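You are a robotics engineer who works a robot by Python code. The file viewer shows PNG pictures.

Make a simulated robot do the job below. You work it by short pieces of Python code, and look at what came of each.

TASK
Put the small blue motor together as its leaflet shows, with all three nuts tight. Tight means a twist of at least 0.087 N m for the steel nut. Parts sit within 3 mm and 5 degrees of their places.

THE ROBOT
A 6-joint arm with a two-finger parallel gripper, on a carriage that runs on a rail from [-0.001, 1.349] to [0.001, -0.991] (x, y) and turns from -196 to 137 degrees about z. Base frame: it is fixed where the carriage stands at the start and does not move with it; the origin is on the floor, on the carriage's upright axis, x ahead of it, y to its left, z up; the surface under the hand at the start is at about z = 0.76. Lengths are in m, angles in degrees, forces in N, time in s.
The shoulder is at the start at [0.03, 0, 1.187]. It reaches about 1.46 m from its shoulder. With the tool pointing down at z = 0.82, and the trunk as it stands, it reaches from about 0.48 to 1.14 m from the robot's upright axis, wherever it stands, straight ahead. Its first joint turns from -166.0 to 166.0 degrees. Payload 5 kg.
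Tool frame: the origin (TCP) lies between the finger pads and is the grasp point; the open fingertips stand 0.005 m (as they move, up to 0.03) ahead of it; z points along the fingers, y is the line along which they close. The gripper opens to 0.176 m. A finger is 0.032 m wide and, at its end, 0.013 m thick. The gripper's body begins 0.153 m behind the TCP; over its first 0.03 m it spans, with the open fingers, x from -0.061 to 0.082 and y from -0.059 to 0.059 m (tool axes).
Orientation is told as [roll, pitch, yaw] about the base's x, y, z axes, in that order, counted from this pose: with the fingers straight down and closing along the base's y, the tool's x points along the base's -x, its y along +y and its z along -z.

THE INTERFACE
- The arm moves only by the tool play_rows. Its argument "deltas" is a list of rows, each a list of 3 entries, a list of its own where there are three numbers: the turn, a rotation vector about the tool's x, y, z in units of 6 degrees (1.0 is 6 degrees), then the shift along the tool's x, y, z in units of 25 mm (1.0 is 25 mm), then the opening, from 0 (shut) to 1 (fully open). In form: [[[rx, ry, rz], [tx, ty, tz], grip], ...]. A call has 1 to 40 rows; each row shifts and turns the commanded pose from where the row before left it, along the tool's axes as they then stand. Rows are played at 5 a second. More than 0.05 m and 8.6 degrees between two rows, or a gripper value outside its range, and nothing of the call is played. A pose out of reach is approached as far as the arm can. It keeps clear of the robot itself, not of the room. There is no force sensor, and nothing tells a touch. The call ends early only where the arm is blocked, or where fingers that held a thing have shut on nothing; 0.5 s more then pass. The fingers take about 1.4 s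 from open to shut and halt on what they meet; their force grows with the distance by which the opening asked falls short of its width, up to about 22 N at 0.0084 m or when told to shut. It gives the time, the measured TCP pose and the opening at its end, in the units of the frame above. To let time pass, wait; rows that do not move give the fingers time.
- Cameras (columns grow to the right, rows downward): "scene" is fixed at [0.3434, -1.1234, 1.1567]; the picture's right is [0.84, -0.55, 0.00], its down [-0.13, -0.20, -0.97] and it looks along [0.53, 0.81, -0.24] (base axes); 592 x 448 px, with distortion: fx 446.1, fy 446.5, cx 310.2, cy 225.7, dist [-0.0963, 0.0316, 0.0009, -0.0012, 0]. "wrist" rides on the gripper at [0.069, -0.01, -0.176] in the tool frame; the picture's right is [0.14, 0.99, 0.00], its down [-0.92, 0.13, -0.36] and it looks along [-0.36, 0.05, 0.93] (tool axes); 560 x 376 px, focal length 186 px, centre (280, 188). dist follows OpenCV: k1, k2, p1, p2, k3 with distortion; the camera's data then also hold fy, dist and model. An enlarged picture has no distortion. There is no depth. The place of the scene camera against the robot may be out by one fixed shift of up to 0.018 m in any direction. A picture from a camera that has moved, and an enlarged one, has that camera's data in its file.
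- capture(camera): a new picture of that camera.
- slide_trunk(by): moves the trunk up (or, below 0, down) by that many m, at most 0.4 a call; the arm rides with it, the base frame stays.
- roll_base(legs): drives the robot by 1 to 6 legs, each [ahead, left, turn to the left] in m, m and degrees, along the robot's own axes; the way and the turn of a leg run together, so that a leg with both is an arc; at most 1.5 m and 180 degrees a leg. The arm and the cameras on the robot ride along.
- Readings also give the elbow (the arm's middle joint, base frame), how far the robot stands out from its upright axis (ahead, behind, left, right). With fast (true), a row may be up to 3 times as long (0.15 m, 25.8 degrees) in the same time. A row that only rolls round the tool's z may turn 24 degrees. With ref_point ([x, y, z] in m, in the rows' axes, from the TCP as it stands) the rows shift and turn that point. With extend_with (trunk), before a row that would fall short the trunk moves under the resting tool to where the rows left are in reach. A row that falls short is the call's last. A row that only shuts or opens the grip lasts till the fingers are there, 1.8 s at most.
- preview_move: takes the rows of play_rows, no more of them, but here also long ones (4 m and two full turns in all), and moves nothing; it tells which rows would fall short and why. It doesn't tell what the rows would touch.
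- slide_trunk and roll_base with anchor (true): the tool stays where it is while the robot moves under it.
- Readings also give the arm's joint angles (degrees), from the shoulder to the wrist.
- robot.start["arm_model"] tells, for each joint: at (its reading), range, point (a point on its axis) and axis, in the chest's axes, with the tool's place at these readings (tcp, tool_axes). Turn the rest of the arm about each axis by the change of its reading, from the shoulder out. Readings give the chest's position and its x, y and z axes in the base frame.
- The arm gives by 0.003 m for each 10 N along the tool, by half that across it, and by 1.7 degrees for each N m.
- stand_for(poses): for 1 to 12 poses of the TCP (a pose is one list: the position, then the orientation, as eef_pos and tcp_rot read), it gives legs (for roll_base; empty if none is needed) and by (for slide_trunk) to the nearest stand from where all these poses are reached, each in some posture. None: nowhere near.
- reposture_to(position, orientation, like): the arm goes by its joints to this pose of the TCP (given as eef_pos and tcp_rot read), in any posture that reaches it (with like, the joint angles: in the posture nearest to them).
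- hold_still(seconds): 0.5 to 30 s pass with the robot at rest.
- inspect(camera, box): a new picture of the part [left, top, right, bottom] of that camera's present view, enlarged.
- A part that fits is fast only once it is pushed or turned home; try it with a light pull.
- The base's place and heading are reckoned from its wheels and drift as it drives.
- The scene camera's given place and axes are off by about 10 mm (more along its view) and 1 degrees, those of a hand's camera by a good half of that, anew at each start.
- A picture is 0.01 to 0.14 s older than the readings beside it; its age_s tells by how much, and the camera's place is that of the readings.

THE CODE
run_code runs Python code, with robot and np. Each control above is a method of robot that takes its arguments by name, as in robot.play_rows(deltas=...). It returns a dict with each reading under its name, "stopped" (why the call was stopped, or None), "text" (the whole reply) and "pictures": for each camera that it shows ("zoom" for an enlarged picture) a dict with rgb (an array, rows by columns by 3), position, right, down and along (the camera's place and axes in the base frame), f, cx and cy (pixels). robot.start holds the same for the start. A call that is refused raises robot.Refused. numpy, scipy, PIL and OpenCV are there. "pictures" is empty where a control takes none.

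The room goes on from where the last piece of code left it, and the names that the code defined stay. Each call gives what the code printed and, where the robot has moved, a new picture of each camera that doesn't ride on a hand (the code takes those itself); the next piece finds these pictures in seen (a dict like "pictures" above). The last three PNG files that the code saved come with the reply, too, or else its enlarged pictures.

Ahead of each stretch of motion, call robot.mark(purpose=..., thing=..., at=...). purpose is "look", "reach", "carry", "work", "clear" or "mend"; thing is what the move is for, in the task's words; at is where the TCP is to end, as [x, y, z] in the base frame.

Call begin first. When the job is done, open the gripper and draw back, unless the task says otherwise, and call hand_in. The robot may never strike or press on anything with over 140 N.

Request:
begin()

```text
The code runs in /workdir/runs/start0.
t: 0.0
eef_pos: [0.6387, -0.0481, 1.105]
tcp_rot: [0.0, 0.0, 0.1]
finger_gap: 0.176
joint angles: [4.5, 21.5, 0.0, 119.4, 0.0, 39.0, -4.5]
elbow: [0.3096, -0.0203, 1.7756]
trunk travel left (down, up): [-0.154, 0.196]
robot x, y, heading: [0.0003, 0.001, -0.1]
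stands out: [0.701, 0.247, 1.579, 1.221]
chest position: [0.0009, -0.0014, 1.187]
chest axes: [[1.0, 0.0, 0.0], [0.0, 1.0, 0.0], [0.0, 0.0, 1.0]]
at 0 s; pictures: scene
```

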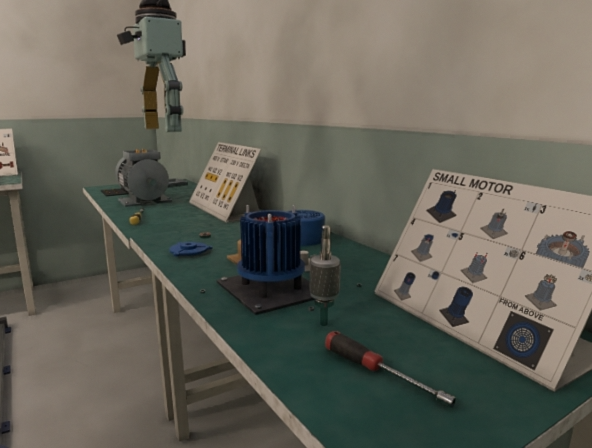

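```python
from PIL import Image
import cv2, json
print({k:v for k,v in robot.start.items() if k not in('pictures',)})
def sv(p,name,scale=1):
    im=Image.fromarray(np.asarray(p['rgb']).astype(np.uint8))
    if scale!=1: im=im.resize((int(im.width*scale),int(im.height*scale)),Image.LANCZOS)
    im.save(name+'.png')
r=robot.inspect(camera='scene',box=[370,160,592,400]); 
z=r['pictures']['zoom']; print({k:v for k,v in z.items() if k!='rgb'}, z['rgb'].shape); sv(z,'a')
r=robot.inspect(camera='scene',box=[160,190,360,340]); sv(r['pictures']['zoom'],'b')
r=robot.capture(camera='wrist'); sv(r['pictures']['wrist'],'c',2)
print(r['text'])
```

```text
{'stopped': None, 'text': 't: 0.0\neef_pos: [0.6387, -0.0481, 1.105]\ntcp_rot: [0.0, 0.0, 0.1]\nfinger_gap: 0.176\njoint angles: [4.5, 21.5, 0.0, 119.4, 0.0, 39.0, -4.5]\nelbow: [0.3096, -0.0203, 1.7756]\ntrunk travel left (down, up): [-0.154, 0.196]\nrobot x, y, heading: [0.0003, 0.001, -0.1]\nstands out: [0.701, 0.247, 1.579, 1.221]\nchest position: [0.0009, -0.0014, 1.187]\nchest axes: [[1.0, 0.0, 0.0], [0.0, 1.0, 0.0], [0.0, 0.0, 1.0]]', 't': 0.0, 'eef_pos': [0.6387, -0.0481, 1.105], 'tcp_rot': [0.0, 0.0, 0.1], 'finger_gap': 0.176, 'joint angles': [4.5, 21.5, 0.0, 119.4, 0.0, 39.0, -4.5], 'elbow': [0.3096, -0.0203, 1.7756], 'trunk travel left (down, up)': [-0.154, 0.196], 'robot x, y, heading': [0.0003, 0.001, -0.1], 'stands out': [0.701, 0.247, 1.579, 1.221], 'chest position': [0.0009, -0.0014, 1.187], 'chest axes': [[1.0, 0.0, 0.0], [0.0, 1.0, 0.0], [0.0, 0.0, 1.0]], 'arm_model': {'at': [4.47, 21.54, 0.0, 119.41, -0.02, 39.05, -4.46], 'range': [[-164.0, 164.0], [-84.0, 118.0], [0.0, 0.0], [2.0, 147.0], [-164.0, 164.0], [-115.0, 115.0], [-172.0, 172.0]], 'point': [[0.03, 0.0, -0.178], [0.03, 0.0, 0.0], [0.1013, -0.0056, 0.1813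], [0.3095, -0.0218, 0.5877], [0.4389, -0.032, 0.4992], [0.6398, -0.0477, 0.2508], [0.6398, -0.0477, 0.1808]], 'axis': [[0.0, 0.0, -1.0], [0.0779, 0.997, 0.0], [0.0, 0.0, 0.0], [0.0779, 0.997, 0.0], [0.6282, -0.0491, -0.7765], [0.0777, 0.997, -0.0002], [0.0001, -0.0002, -1.0]], 'slides': [False, False, False, False, False, False, False], 'tcp': [0.6399, -0.0477, -0.0822], 'tool_axes': [[-1.0, -0.0002, -0.0001], [-0.0002, 1.0, -0.0002], [0.0001, -0.0002, -1.0]]}}
{'position': array([ 0.3434, -1.1234,  1.1567]), 'right': array([ 0.8358, -0.5491,  0.    ]), 'down': array([-0.1314, -0.2   , -0.971 ]), 'along': array([ 0.5332,  0.8115, -0.2393]), 'f': 800.2, 'cx': -1.4, 'cy': 122.7, 'age_s': 0.097} (450, 592, 3)
taken
at 0 s; pictures: a.png, b.png, c.png
```

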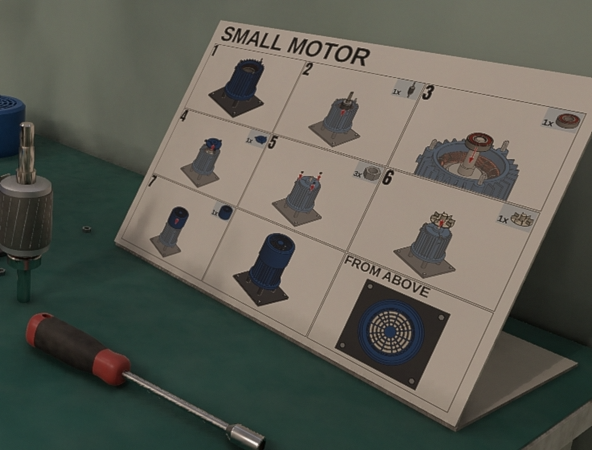

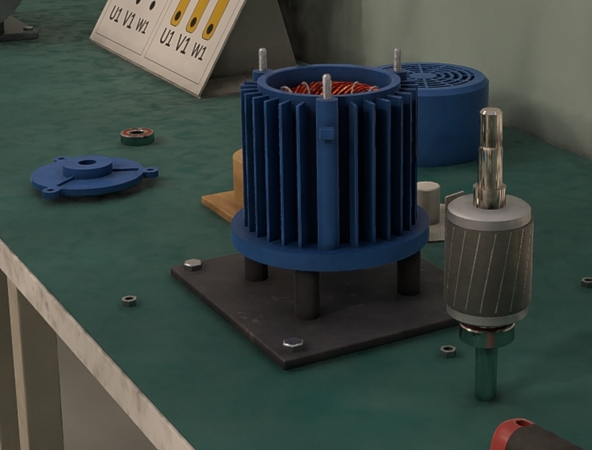

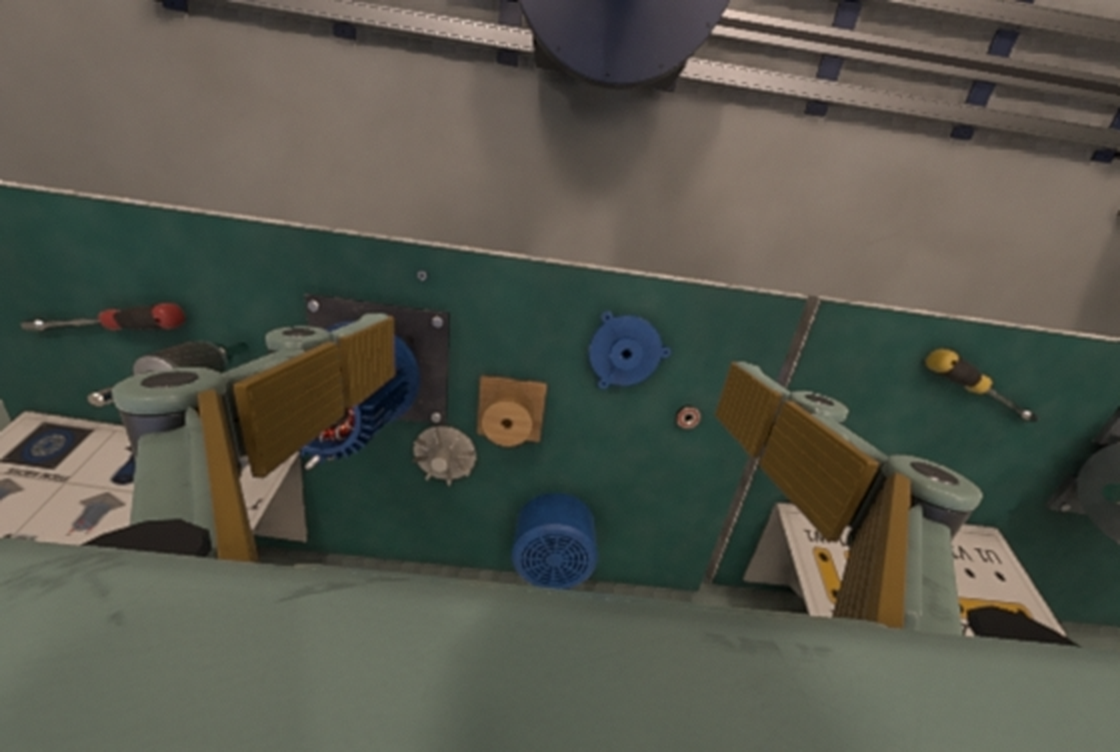

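```python
def zoom(cam,box,name,scale=1.6):
    r=robot.inspect(camera=cam,box=box); p=r['pictures']['zoom']; sv(p,name,scale); return p
zoom('scene',[420,175,520,250],'a')
zoom('scene',[500,190,592,280],'b')
zoom('scene',[395,215,500,290],'c')
```

```text
at 0 s; pictures: a.png, b.png, c.png
```

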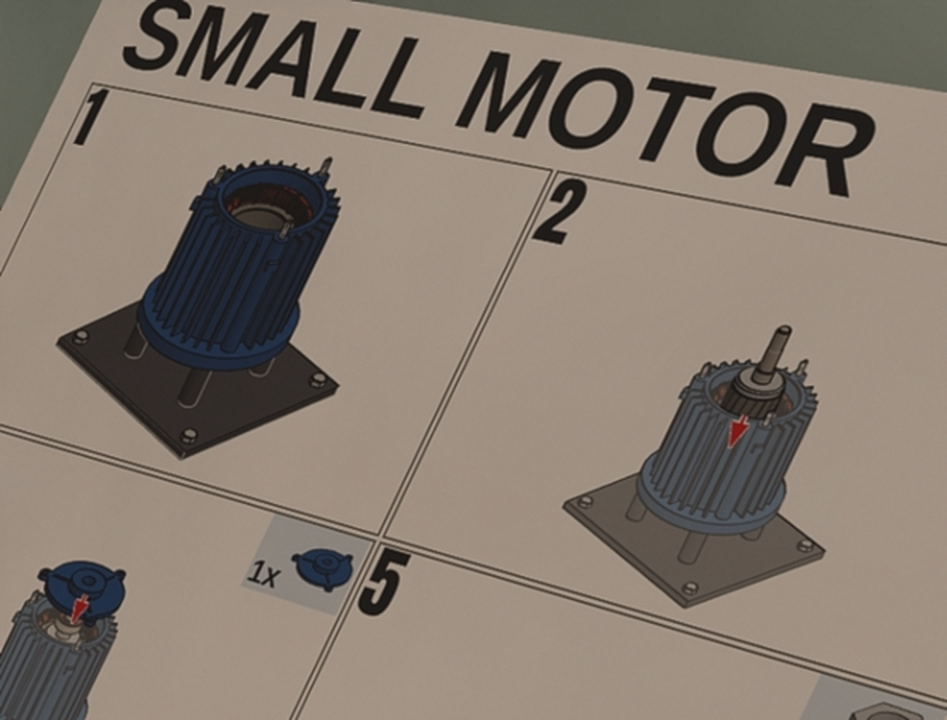

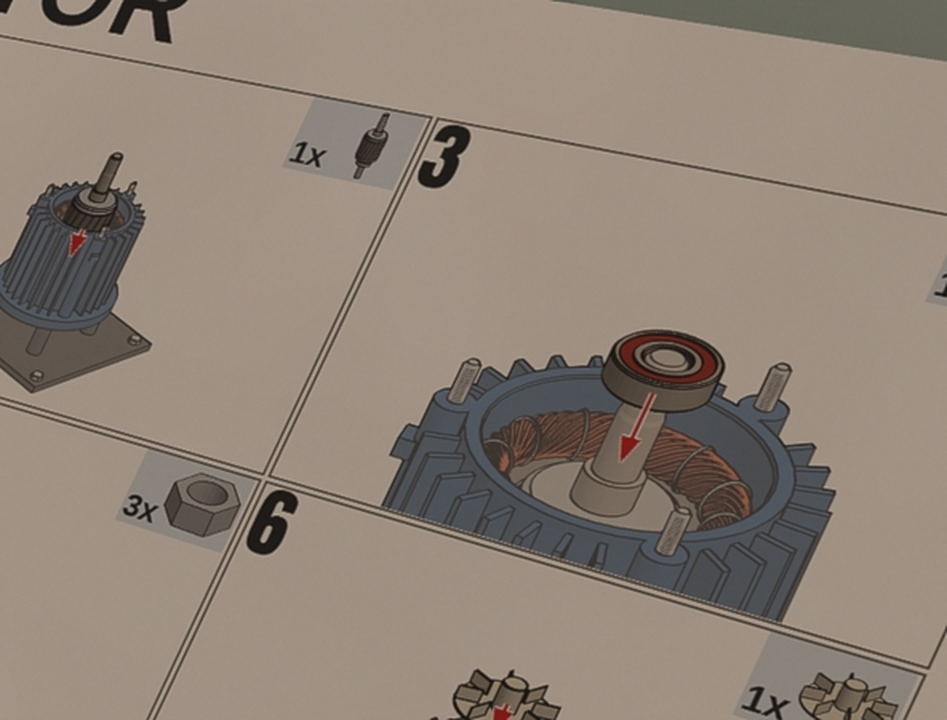

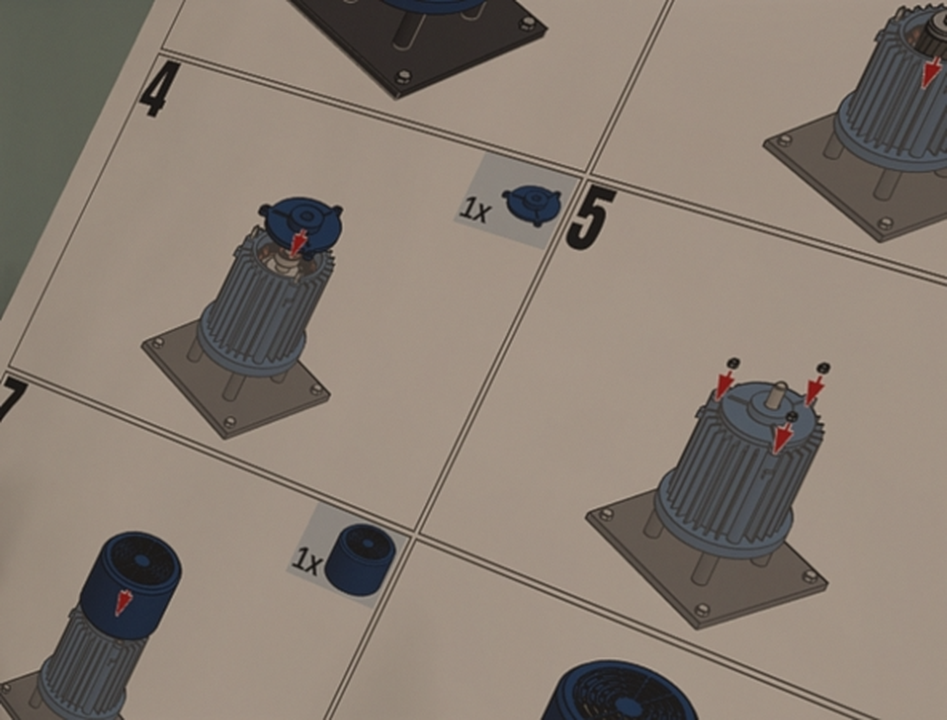

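```python
zoom('scene',[495,245,592,320],'a')
zoom('scene',[380,255,490,335],'b')
zoom('scene',[480,290,580,380],'c')
```

```text
at 0 s; pictures: a.png, b.png, c.png
```

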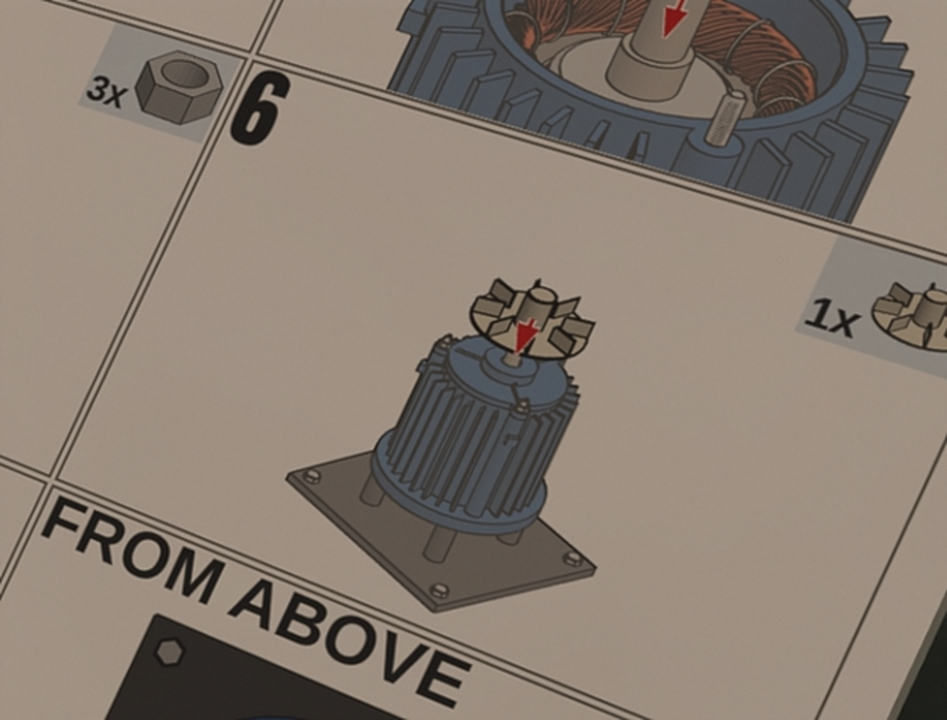

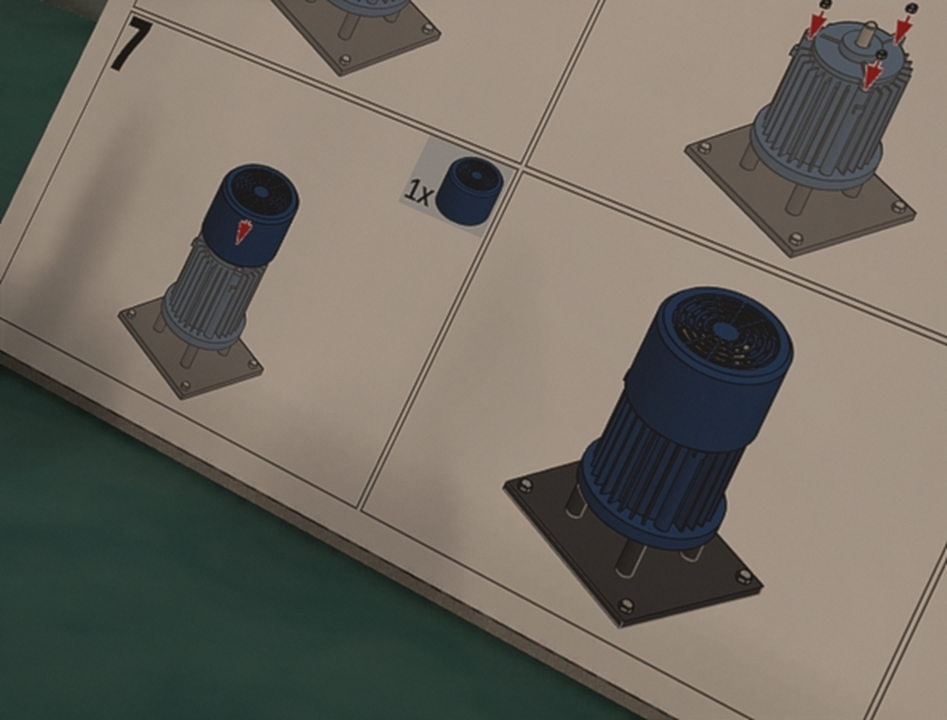

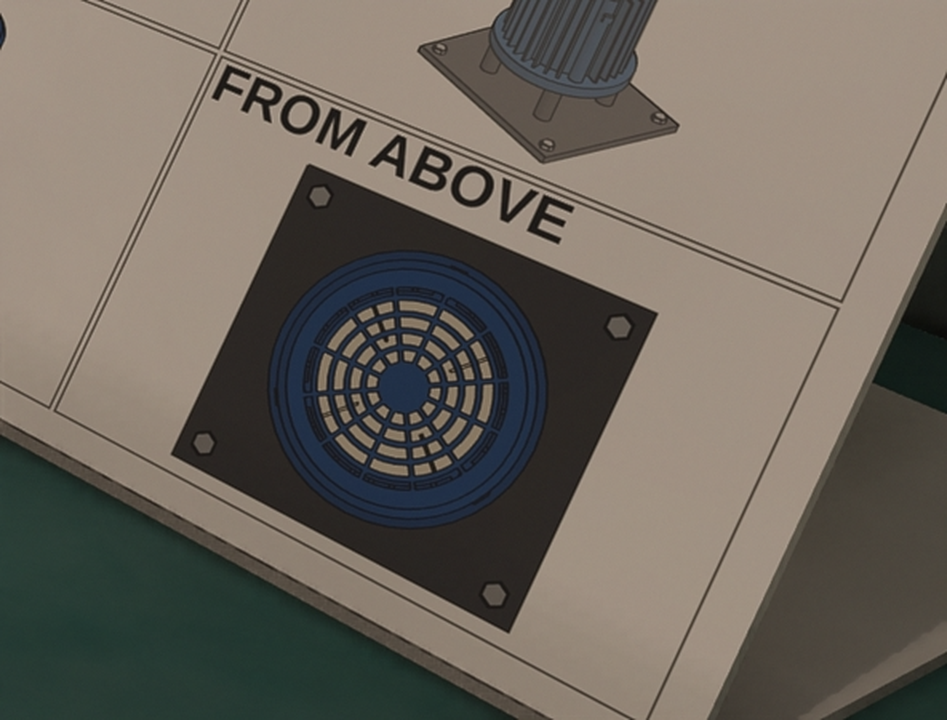

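```python
Z={}
Z['s_rotor']=zoom('scene',[270,215,400,335],'a')
Z['s_house']=zoom('scene',[215,195,335,315],'b')
Z['s_shield']=zoom('scene',[160,215,250,300],'c')
```

```text
at 0 s; pictures: a.png, b.png, c.png
```

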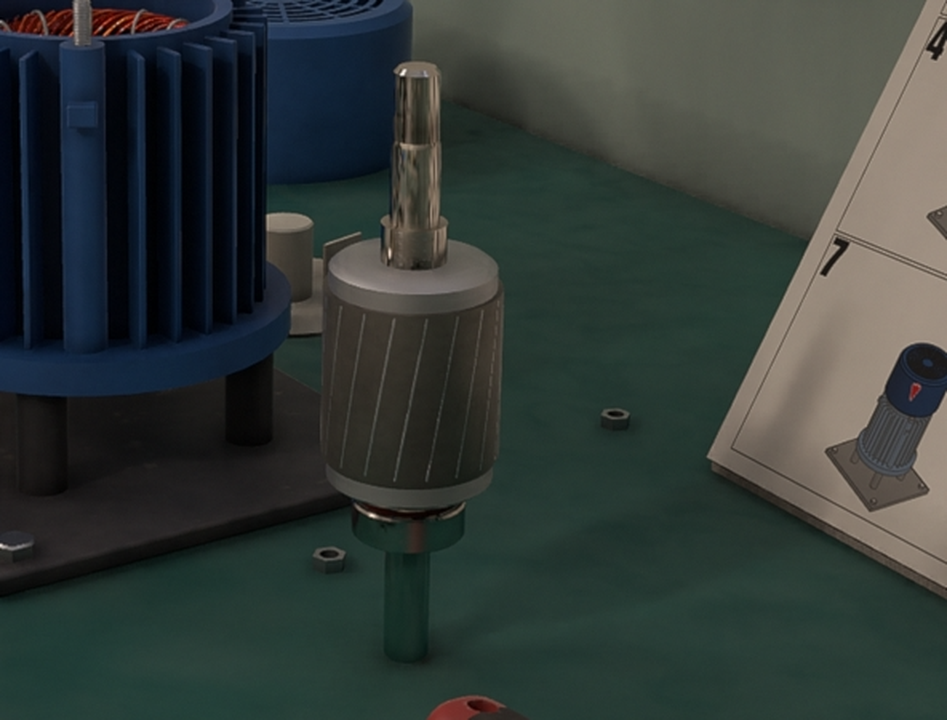

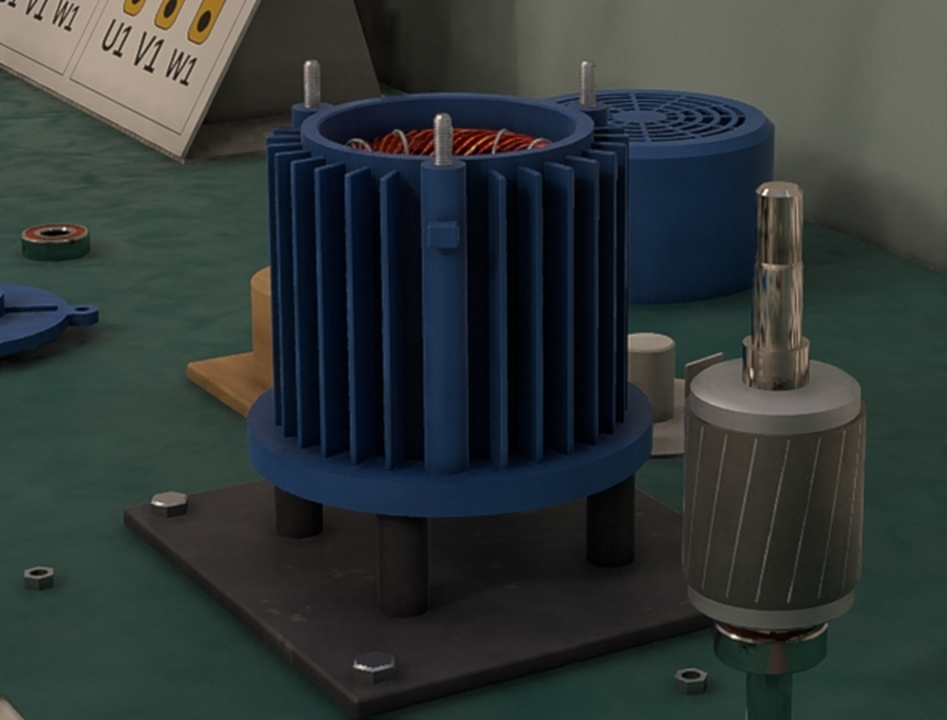

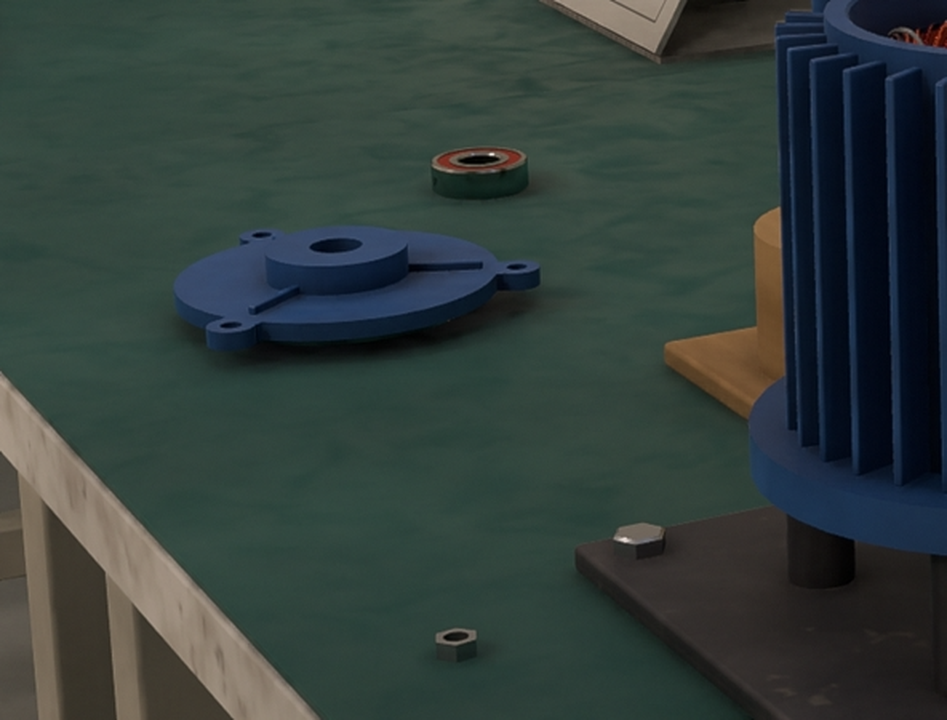

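```python
Z['w_mid']=zoom('wrist',[195,165,295,250],'a')
Z['w_shield']=zoom('wrist',[280,145,370,225],'b')
Z['w_left']=zoom('wrist',[0,115,230,250],'c')
for k in Z: print(k,{a:b for a,b in Z[k].items() if a!='rgb'},Z[k]['rgb'].shape)
```

```text
s_rotor {'position': array([ 0.3434, -1.1234,  1.1567]), 'right': array([ 0.8358, -0.5491,  0.    ]), 'down': array([-0.1314, -0.2   , -0.971 ]), 'along': array([ 0.5332,  0.8115, -0.2393]), 'f': 1661.0, 'cx': 202.2, 'cy': 40.0, 'age_s': 0.097} (450, 592, 3)
s_house {'position': array([ 0.3434, -1.1234,  1.1567]), 'right': array([ 0.8358, -0.5491,  0.    ]), 'down': array([-0.1314, -0.2   , -0.971 ]), 'along': array([ 0.5332,  0.8115, -0.2393]), 'f': 1666.0, 'cx': 428.3, 'cy': 115.0, 'age_s': 0.097} (450, 592, 3)
s_shield {'position': array([ 0.3434, -1.1234,  1.1567]), 'right': array([ 0.8358, -0.5491,  0.    ]), 'down': array([-0.1314, -0.2   , -0.971 ]), 'along': array([ 0.5332,  0.8115, -0.2393]), 'f': 2338.6, 'cx': 852.4, 'cy': 56.9, 'age_s': 0.097} (450, 592, 3)
w_mid {'position': array([ 0.5706, -0.0571,  1.2794]), 'right': array([-0.138 ,  0.9905,  0.0012]), 'down': array([0.923 , 0.1281, 0.3629]), 'along': array([ 0.3592,  0.0511, -0.9318]), 'f': 822.2, 'cx': 434.8, 'cy': 101.7, 'age_s': 0.048} (376, 560, 3)
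w_shield {'position': array([ 0.5706, -0.0571,  1.2794]), 'right': array([-0.138 ,  0.9905,  0.0012]), 'down': array([0.923 , 0.1281, 0.3629]), 'along': array([ 0.3592,  0.0511, -0.9318]), 'f': 873.6, 'cx': 68.5, 'cy': 202.1, 'age_s': 0.048} (376, 560, 3)
w_left {'position': array([ 0.5706, -0.0571,  1.2794]), 'right': array([-0.138 ,  0.9905,  0.0012]), 'down': array([0.923 , 0.1281, 0.3629]), 'along': array([ 0.3592,  0.0511, -0.9318]), 'f': 452.5, 'cx': 681.7, 'cy': 201.4, 'age_s': 0.048} (376, 560, 3)
at 0 s; pictures: a.png, b.png, c.png
```

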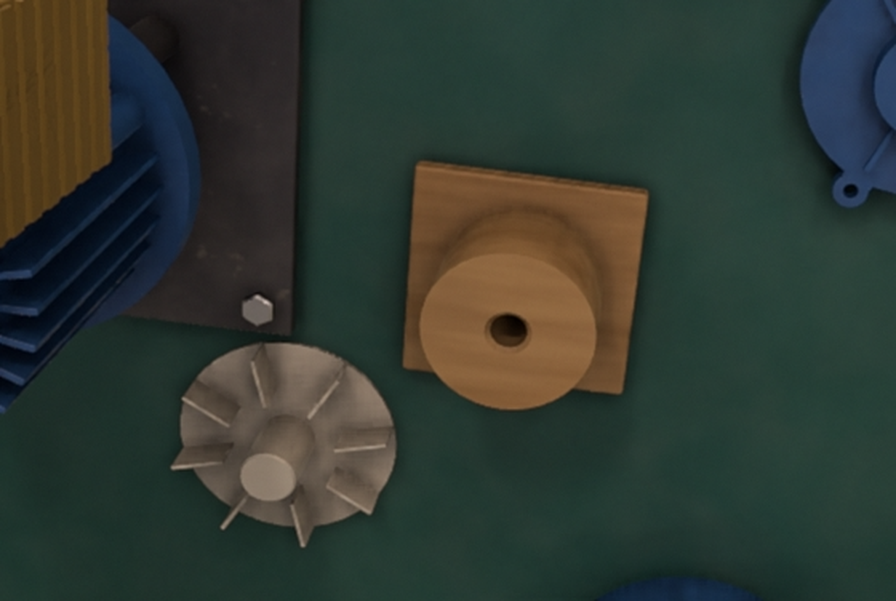

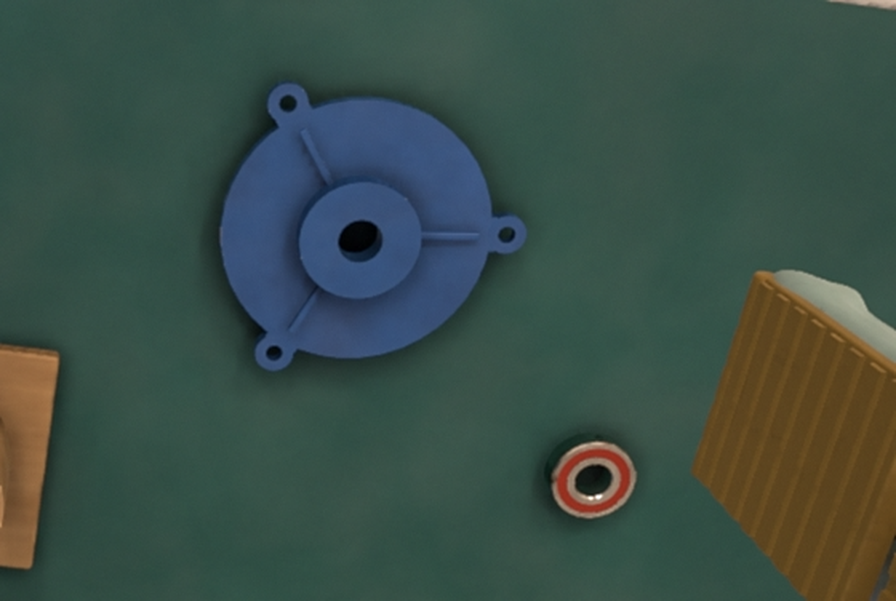

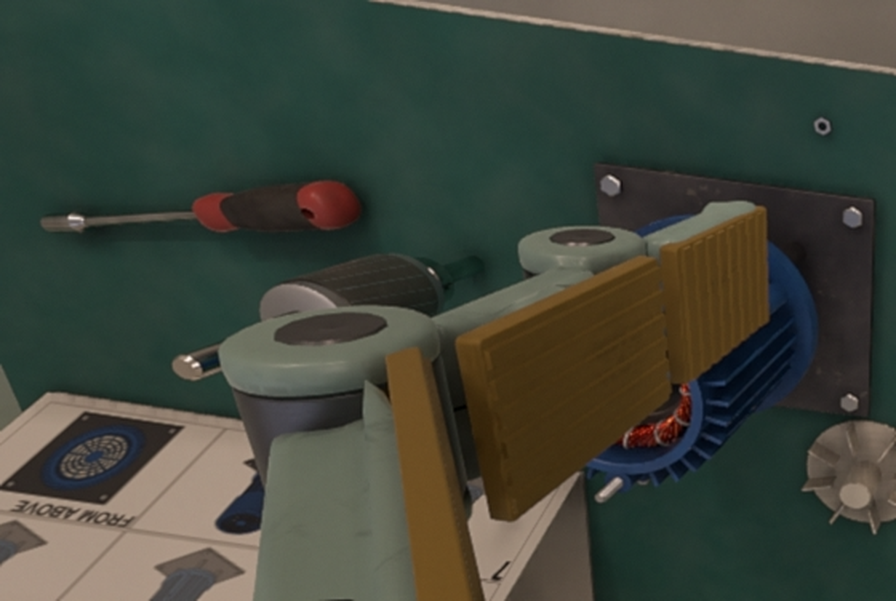

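```python
import time
from scipy.spatial.transform import Rotation as Rot
np.set_printoptions(precision=4,suppress=True,linewidth=160)
def camR(p): return np.array([p['right'],p['down'],p['along']]).T
def ray(p,u,v):
    d=camR(p)@np.array([(u-p['cx'])/p['f'],(v-p['cy'])/p['f'],1.0]); return np.array(p['position']),d/np.linalg.norm(d)
def onz(p,u,v,z):
    o,d=ray(p,u,v); return o+d*(z-o[2])/d[2]
def proj(p,X):
    q=(np.asarray(X)-p['position'])@camR(p); return np.stack([p['cx']+p['f']*q[...,0]/q[...,2],p['cy']+p['f']*q[...,1]/q[...,2]],-1)
def tri(rs):
    A=np.zeros((3,3));b=np.zeros(3)
    for o,d in rs:
        M=np.eye(3)-np.outer(d,d);A+=M;b+=M@o
    X=np.linalg.solve(A,b); return X,[np.linalg.norm(np.cross(X-o,d)) for o,d in rs]
s=1.6
def R_(k,u,v): return ray(Z[k],u/s,v/s)
print('shield hole',tri([R_('s_shield',336,245),R_('w_shield',360,241)]))
print('ear1',tri([R_('s_shield',231,325),R_('w_shield',288,103)]))
print('ear2',tri([R_('s_shield',517,267),R_('w_shield',273,353)]))
print('ear3',tri([R_('s_shield',261,235),R_('w_shield',507,235)]))
print('bearing',tri([R_('s_shield',480,158),R_('w_shield',594,480)]))
print('nut1',tri([R_('s_shield',456,636),R_('w_left',822,126)]))
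print('bolt',tri([R_('s_shield',639,532),R_('w_left',852,217)]))
print('bolt',tri([R_('s_house',373,660),R_('w_left',610,186)]))
print('fan',tri([R_('s_house',650,342),R_('w_mid',267,477)]))
print('rotor top',tri([R_('s_house',779,187),R_('w_left',186,367)]))
print('stud far',tri([R_('s_house',588,62),R_('w_left',600,498)]))
print('rotor foot',onz(Z['s_rotor'],406/s,653/s,0.76))
print('nut2',onz(Z['s_rotor'],329/s,553/s,0.764),onz(Z['s_rotor'],615/s,413/s,0.764))
zoom('scene',[100,0,220,145],'a')
zoom('scene',[310,320,470,420],'b')
```

```text
shield hole (array([0.7091, 0.0509, 0.8128]), [np.float64(0.0013166837919905256), np.float64(0.0013166837919904749)])
ear1 (array([0.6653, 0.0189, 0.8017]), [np.float64(4.913129103989286e-05), np.float64(4.9131291039966284e-05)])
ear2 (array([0.7613, 0.0302, 0.8012]), [np.float64(0.00284479384586723), np.float64(0.0028447938458671484)])
ear3 (array([0.7011, 0.1042, 0.8049]), [np.float64(0.00048672393988019943), np.float64(0.00048672393988013655)])
bearing (array([0.7961, 0.1606, 0.8042]), [np.float64(0.003914897003585798), np.float64(0.003914897003585703)])
nut1 (array([ 0.648 , -0.2262,  0.7836]), [np.float64(0.0003653810019382377), np.float64(0.0003653810019381259)])
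bolt (array([ 0.7069, -0.2034,  0.7922]), [np.float64(0.002491101684242566), np.float64(0.0024911016842425818)])
bolt (array([ 0.7101, -0.3696,  0.7856]), [np.float64(0.0027933392791037615), np.float64(0.002793339279103744)])
fan (array([ 0.9276, -0.1945,  0.8104]), [np.float64(0.008719140043855513), np.float64(0.008719140043855319)])
rotor top (array([ 0.7892, -0.4851,  0.957 ]), [np.float64(0.009168605178850202), np.float64(0.00916860517885017)])
stud far (array([ 0.8406, -0.2889,  0.9571]), [np.float64(0.009517111439435039), np.float64(0.009517111439434863)])
rotor foot [ 0.806  -0.4687  0.76  ]
nut2 [ 0.8233 -0.3966  0.764 ] [ 0.9939 -0.3472  0.764 ]
at 0 s; pictures: a.png, b.png
```

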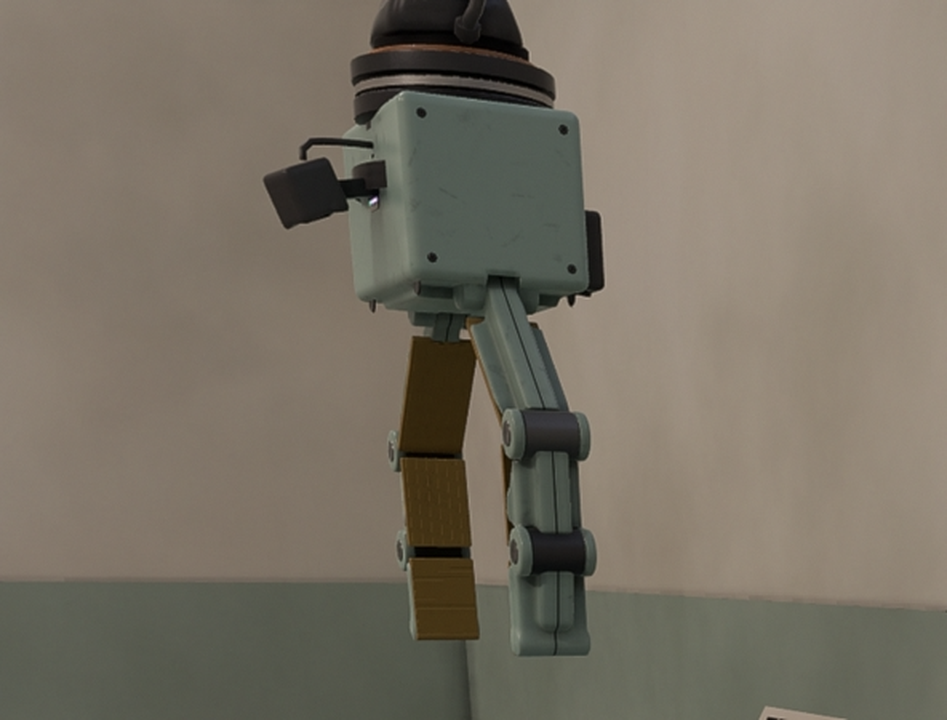

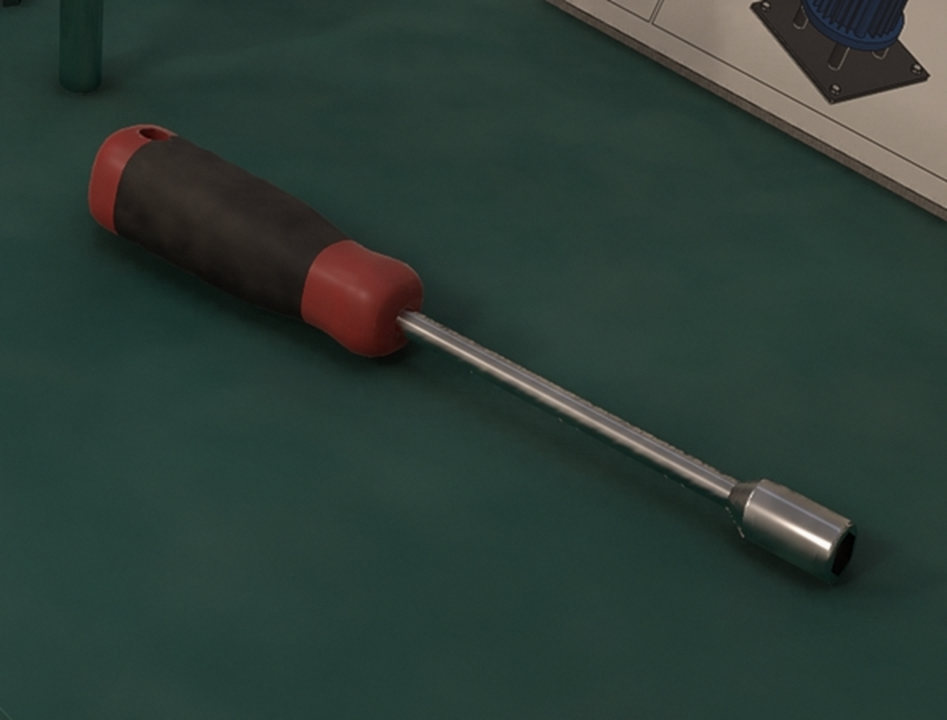

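```python
def mosaic(cam,box=None,zf=4):
    # undistorted pinhole mosaic at zf times the native scale
    f0,cx0,cy0,W,H=(186,280,188,560,376) if cam=='wrist' else (446.3,310.2,225.7,592,448)
    if box is None: box=[0,0,W,H]
    l,t,r_,b=box; F=f0*zf; CX=(cx0-l)*zf; CY=(cy0-t)*zf
    OW,OH=int((r_-l)*zf),int((b-t)*zf)
    acc=np.zeros((OH,OW,3),np.float32); wt=np.zeros((OH,OW),np.float32)
    tw,th=W/zf,H/zf
    ov=0.96 if cam=='wrist' else 0.88
    nx=max(1,int(np.ceil((r_-l-tw)/(tw*ov)-1e-6))+1); ny=max(1,int(np.ceil((b-t-th)/(th*ov)-1e-6))+1)
    for y0 in (np.linspace(t,b-th,ny) if ny>1 else [(t+b-th)/2]):
        for x0 in (np.linspace(l,r_-tw,nx) if nx>1 else [(l+r_-tw)/2]):
            bx=[int(round(max(0,x0))),int(round(max(0,y0))),int(round(min(W,x0+tw))),int(round(min(H,y0+th)))]
            p=robot.inspect(camera=cam,box=bx)['pictures']['zoom']
            k=F/p['f']
            # pixel-centre convention: continuous coords, pixel i covers i..i+1
            M=np.array([[k,0,CX-k*p['cx']+0.5*k-0.5],[0,k,CY-k*p['cy']+0.5*k-0.5]])
            im=np.asarray(p['rgb']).astype(np.float32); h,w=im.shape[:2]
            ww=np.minimum.outer(np.minimum(np.arange(h)+.1,h-1-np.arange(h)+.1),np.minimum(np.arange(w)+.1,w-1-np.arange(w)+.1)).clip(0,8).astype(np.float32)
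            acc+=cv2.warpAffine(im*ww[...,None],M,(OW,OH),flags=cv2.INTER_LINEAR); wt+=cv2.warpAffine(ww,M,(OW,OH),flags=cv2.INTER_LINEAR)
    out={k:np.array(p[k]) for k in('position','right','down','along')}
    out.update(rgb=(acc/np.maximum(wt,1e-6)[...,None]).clip(0,255).astype(np.uint8),f=F,cx=CX,cy=CY,cam=cam)
    return out
from PIL import ImageDraw
def crop(p,box,name,sc=None,grid=None,pts=None,gam=0.75,lines=None):
    l,t,r_,b=[int(v) for v in box]
    if sc is None: sc=min(1100/(r_-l),900/(b-t))
    a=(255*(np.asarray(p['rgb'])/255.)**gam).astype(np.uint8)
    im=Image.fromarray(a).crop((l,t,r_,b)).resize((int((r_-l)*sc),int((b-t)*sc)),Image.BICUBIC)
    d=ImageDraw.Draw(im)
    if grid:
        for x in range((l//grid+1)*grid,r_,grid):
            d.line([((x-l)*sc,0),((x-l)*sc,8)],fill='yellow'); d.text(((x-l)*sc+2,8),str(x),fill='yellow')
            for y in range((t//grid+1)*grid,b,grid): d.point([((x-l)*sc+i,(y-t)*sc+j) for i in(0,1) for j in(0,1)],fill='yellow')
        for y in range((t//grid+1)*grid,b,grid):
            d.line([(0,(y-t)*sc),(8,(y-t)*sc)],fill='yellow'); d.text((10,(y-t)*sc-5),str(y),fill='yellow')
    if pts is not None:
        for u,v in np.reshape(pts,(-1,2)):
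            x,y=(u-l)*sc,(v-t)*sc; d.line([(x-4,y),(x+4,y)],fill='lime'); d.line([(x,y-4),(x,y+4)],fill='lime')
    if lines is not None:
        for L in lines:
            d.point([((u-l)*sc,(v-t)*sc) for u,v in L],fill='yellow')
    if name: im.save(name+'.png')
    return im
V={}
t0=time.time()
V['w0']=mosaic('wrist',[0,80,560,310],5); print(time.time()-t0)
V['s0']=mosaic('scene',[100,0,470,420],5); print(time.time()-t0)
RD={'w0':robot.start}
crop(V['w0'],[0,0,2800,1150],'a',sc=0.55,grid=200); crop(V['s0'],[0,0,1850,2100],'b',sc=0.55,grid=200)
```

```text
16.82852864265442
41.228631258010864
at 0 s; pictures: a.png, b.png
```

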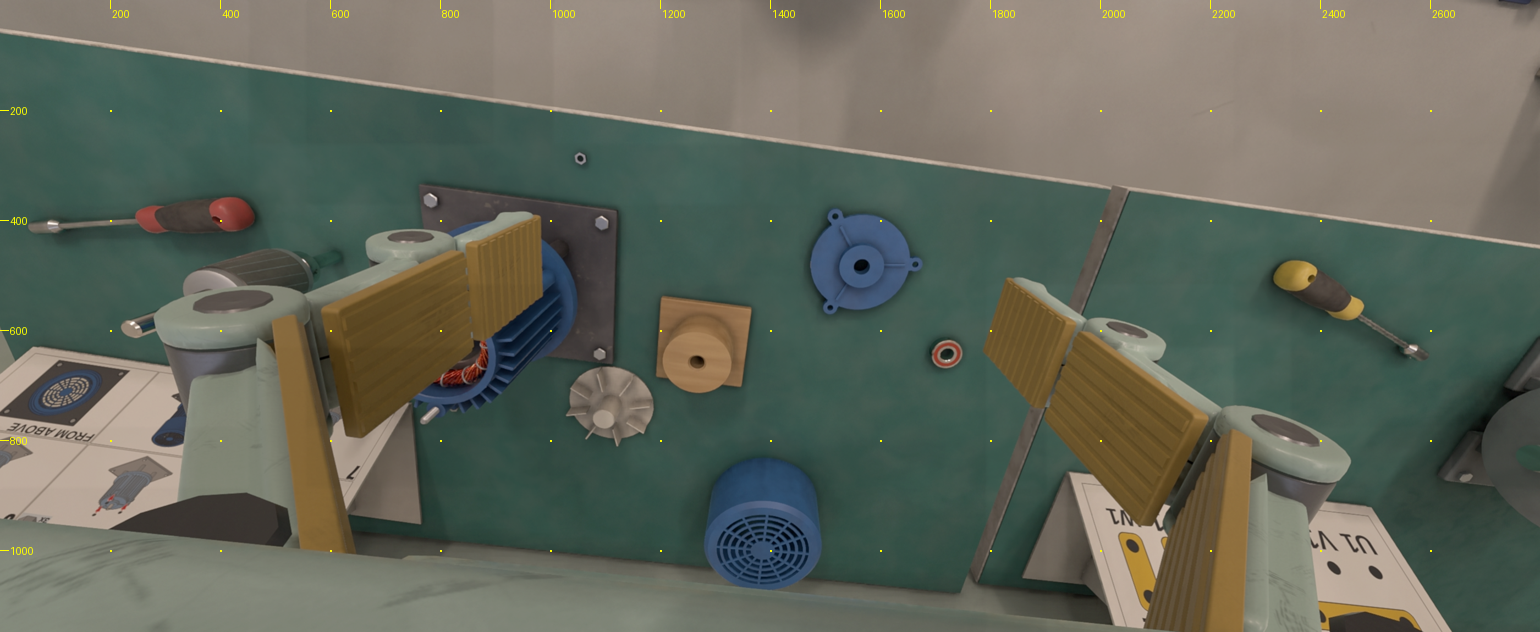

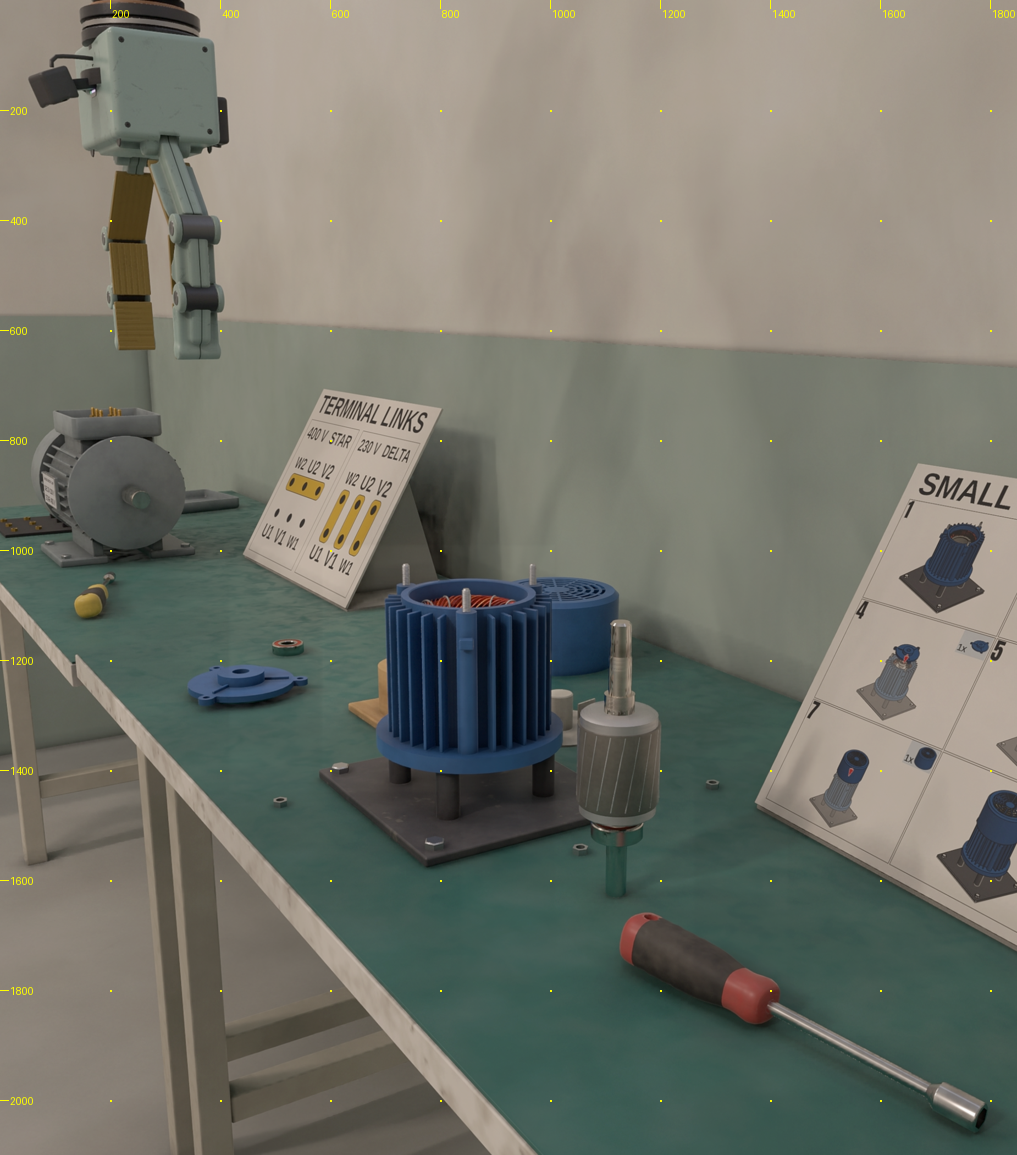

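```python
def sheet(view,feats,name,h=20,sc=6,cols=5,gam=0.7):
    p=V[view] if isinstance(view,str) else view
    n=len(feats); rows=(n+cols-1)//cols; S=int(2*h*sc)
    out=Image.new('RGB',(min(cols,n)*(S+4),rows*(S+4)))
    a=(255*(np.asarray(p['rgb'])/255.)**gam).astype(np.uint8)
    for i,(k,(u,v)) in enumerate(feats.items()):
        M=np.array([[sc,0,S/2-sc*u+0.5*sc-0.5],[0,sc,S/2-sc*v+0.5*sc-0.5]],float)
        im=Image.fromarray(cv2.warpAffine(a,M,(S,S),flags=cv2.INTER_CUBIC)); d=ImageDraw.Draw(im)
        for j in range(-h//5*5,h+1,5):
            L=3 if j%10==0 else 1
            d.line([(S/2+j*sc,S/2-L),(S/2+j*sc,S/2+L)],fill='lime'); d.line([(S/2-L,S/2+j*sc),(S/2+L,S/2+j*sc)],fill='lime')
        d.text((2,2),f'{k} {u:.1f},{v:.1f}',fill='yellow')
        out.paste(im,((i%cols)*(S+4),(i//cols)*(S+4)))
    out.save(name+'.png')
def conv(k,u,v,view):
    o,d=ray(Z[k],u/1.6,v/1.6); return tuple(proj(V[view],o+d))
OB={}
OB['w0']=dict(hub=conv('w_shield',360,241,'w0'),ear1=conv('w_shield',288,103,'w0'),ear2=conv('w_shield',273,353,'w0'),ear3=conv('w_shield',507,235,'w0'),brg=conv('w_shield',594,480,'w0'),
 nut1=conv('w_left',822,126,'w0'),bA=conv('w_left',852,217,'w0'),bB=conv('w_left',610,186,'w0'),fan=conv('w_mid',267,477,'w0'),rot=conv('w_left',186,367,'w0'),st0=conv('w_left',600,498,'w0'),
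 cov=(1385,1000),bC=(1090,644),wood=(1203,543),TLc=(1945,860),SMc=(60,631),Lp=(982,392),Lm=(985,530),Rp=(1832,506),Rm=(1790,630))
OB['s0']=dict(hub=conv('s_shield',336,245,'s0'),ear1=conv('s_shield',231,325,'s0'),ear2=conv('s_shield',517,267,'s0'),ear3=conv('s_shield',261,235,'s0'),brg=conv('s_shield',480,158,'s0'),
 nut1=conv('s_shield',456,636,'s0'),bA=conv('s_shield',639,532,'s0'),bB=conv('s_house',373,660,'s0'),fan=conv('s_house',650,342,'s0'),rot=conv('s_house',779,187,'s0'),st0=conv('s_house',588,62,'s0'),
 st1=conv('s_house',311,62,'s0'),st2=conv('s_house',443,116,'s0'),cov=conv('s_house',632,117,'s0'),wood=conv('s_shield',666,344,'s0'),TLc=(630,1105),nut2=conv('s_rotor',329,553,'s0'),nut3=conv('s_rotor',615,413,'s0'),Rp=(218,634),Rm=(281,634))
sheet('w0',OB['w0'],'a'); sheet('s0',OB['s0'],'b')
```

```text
at 0 s; pictures: a.png, b.png
```

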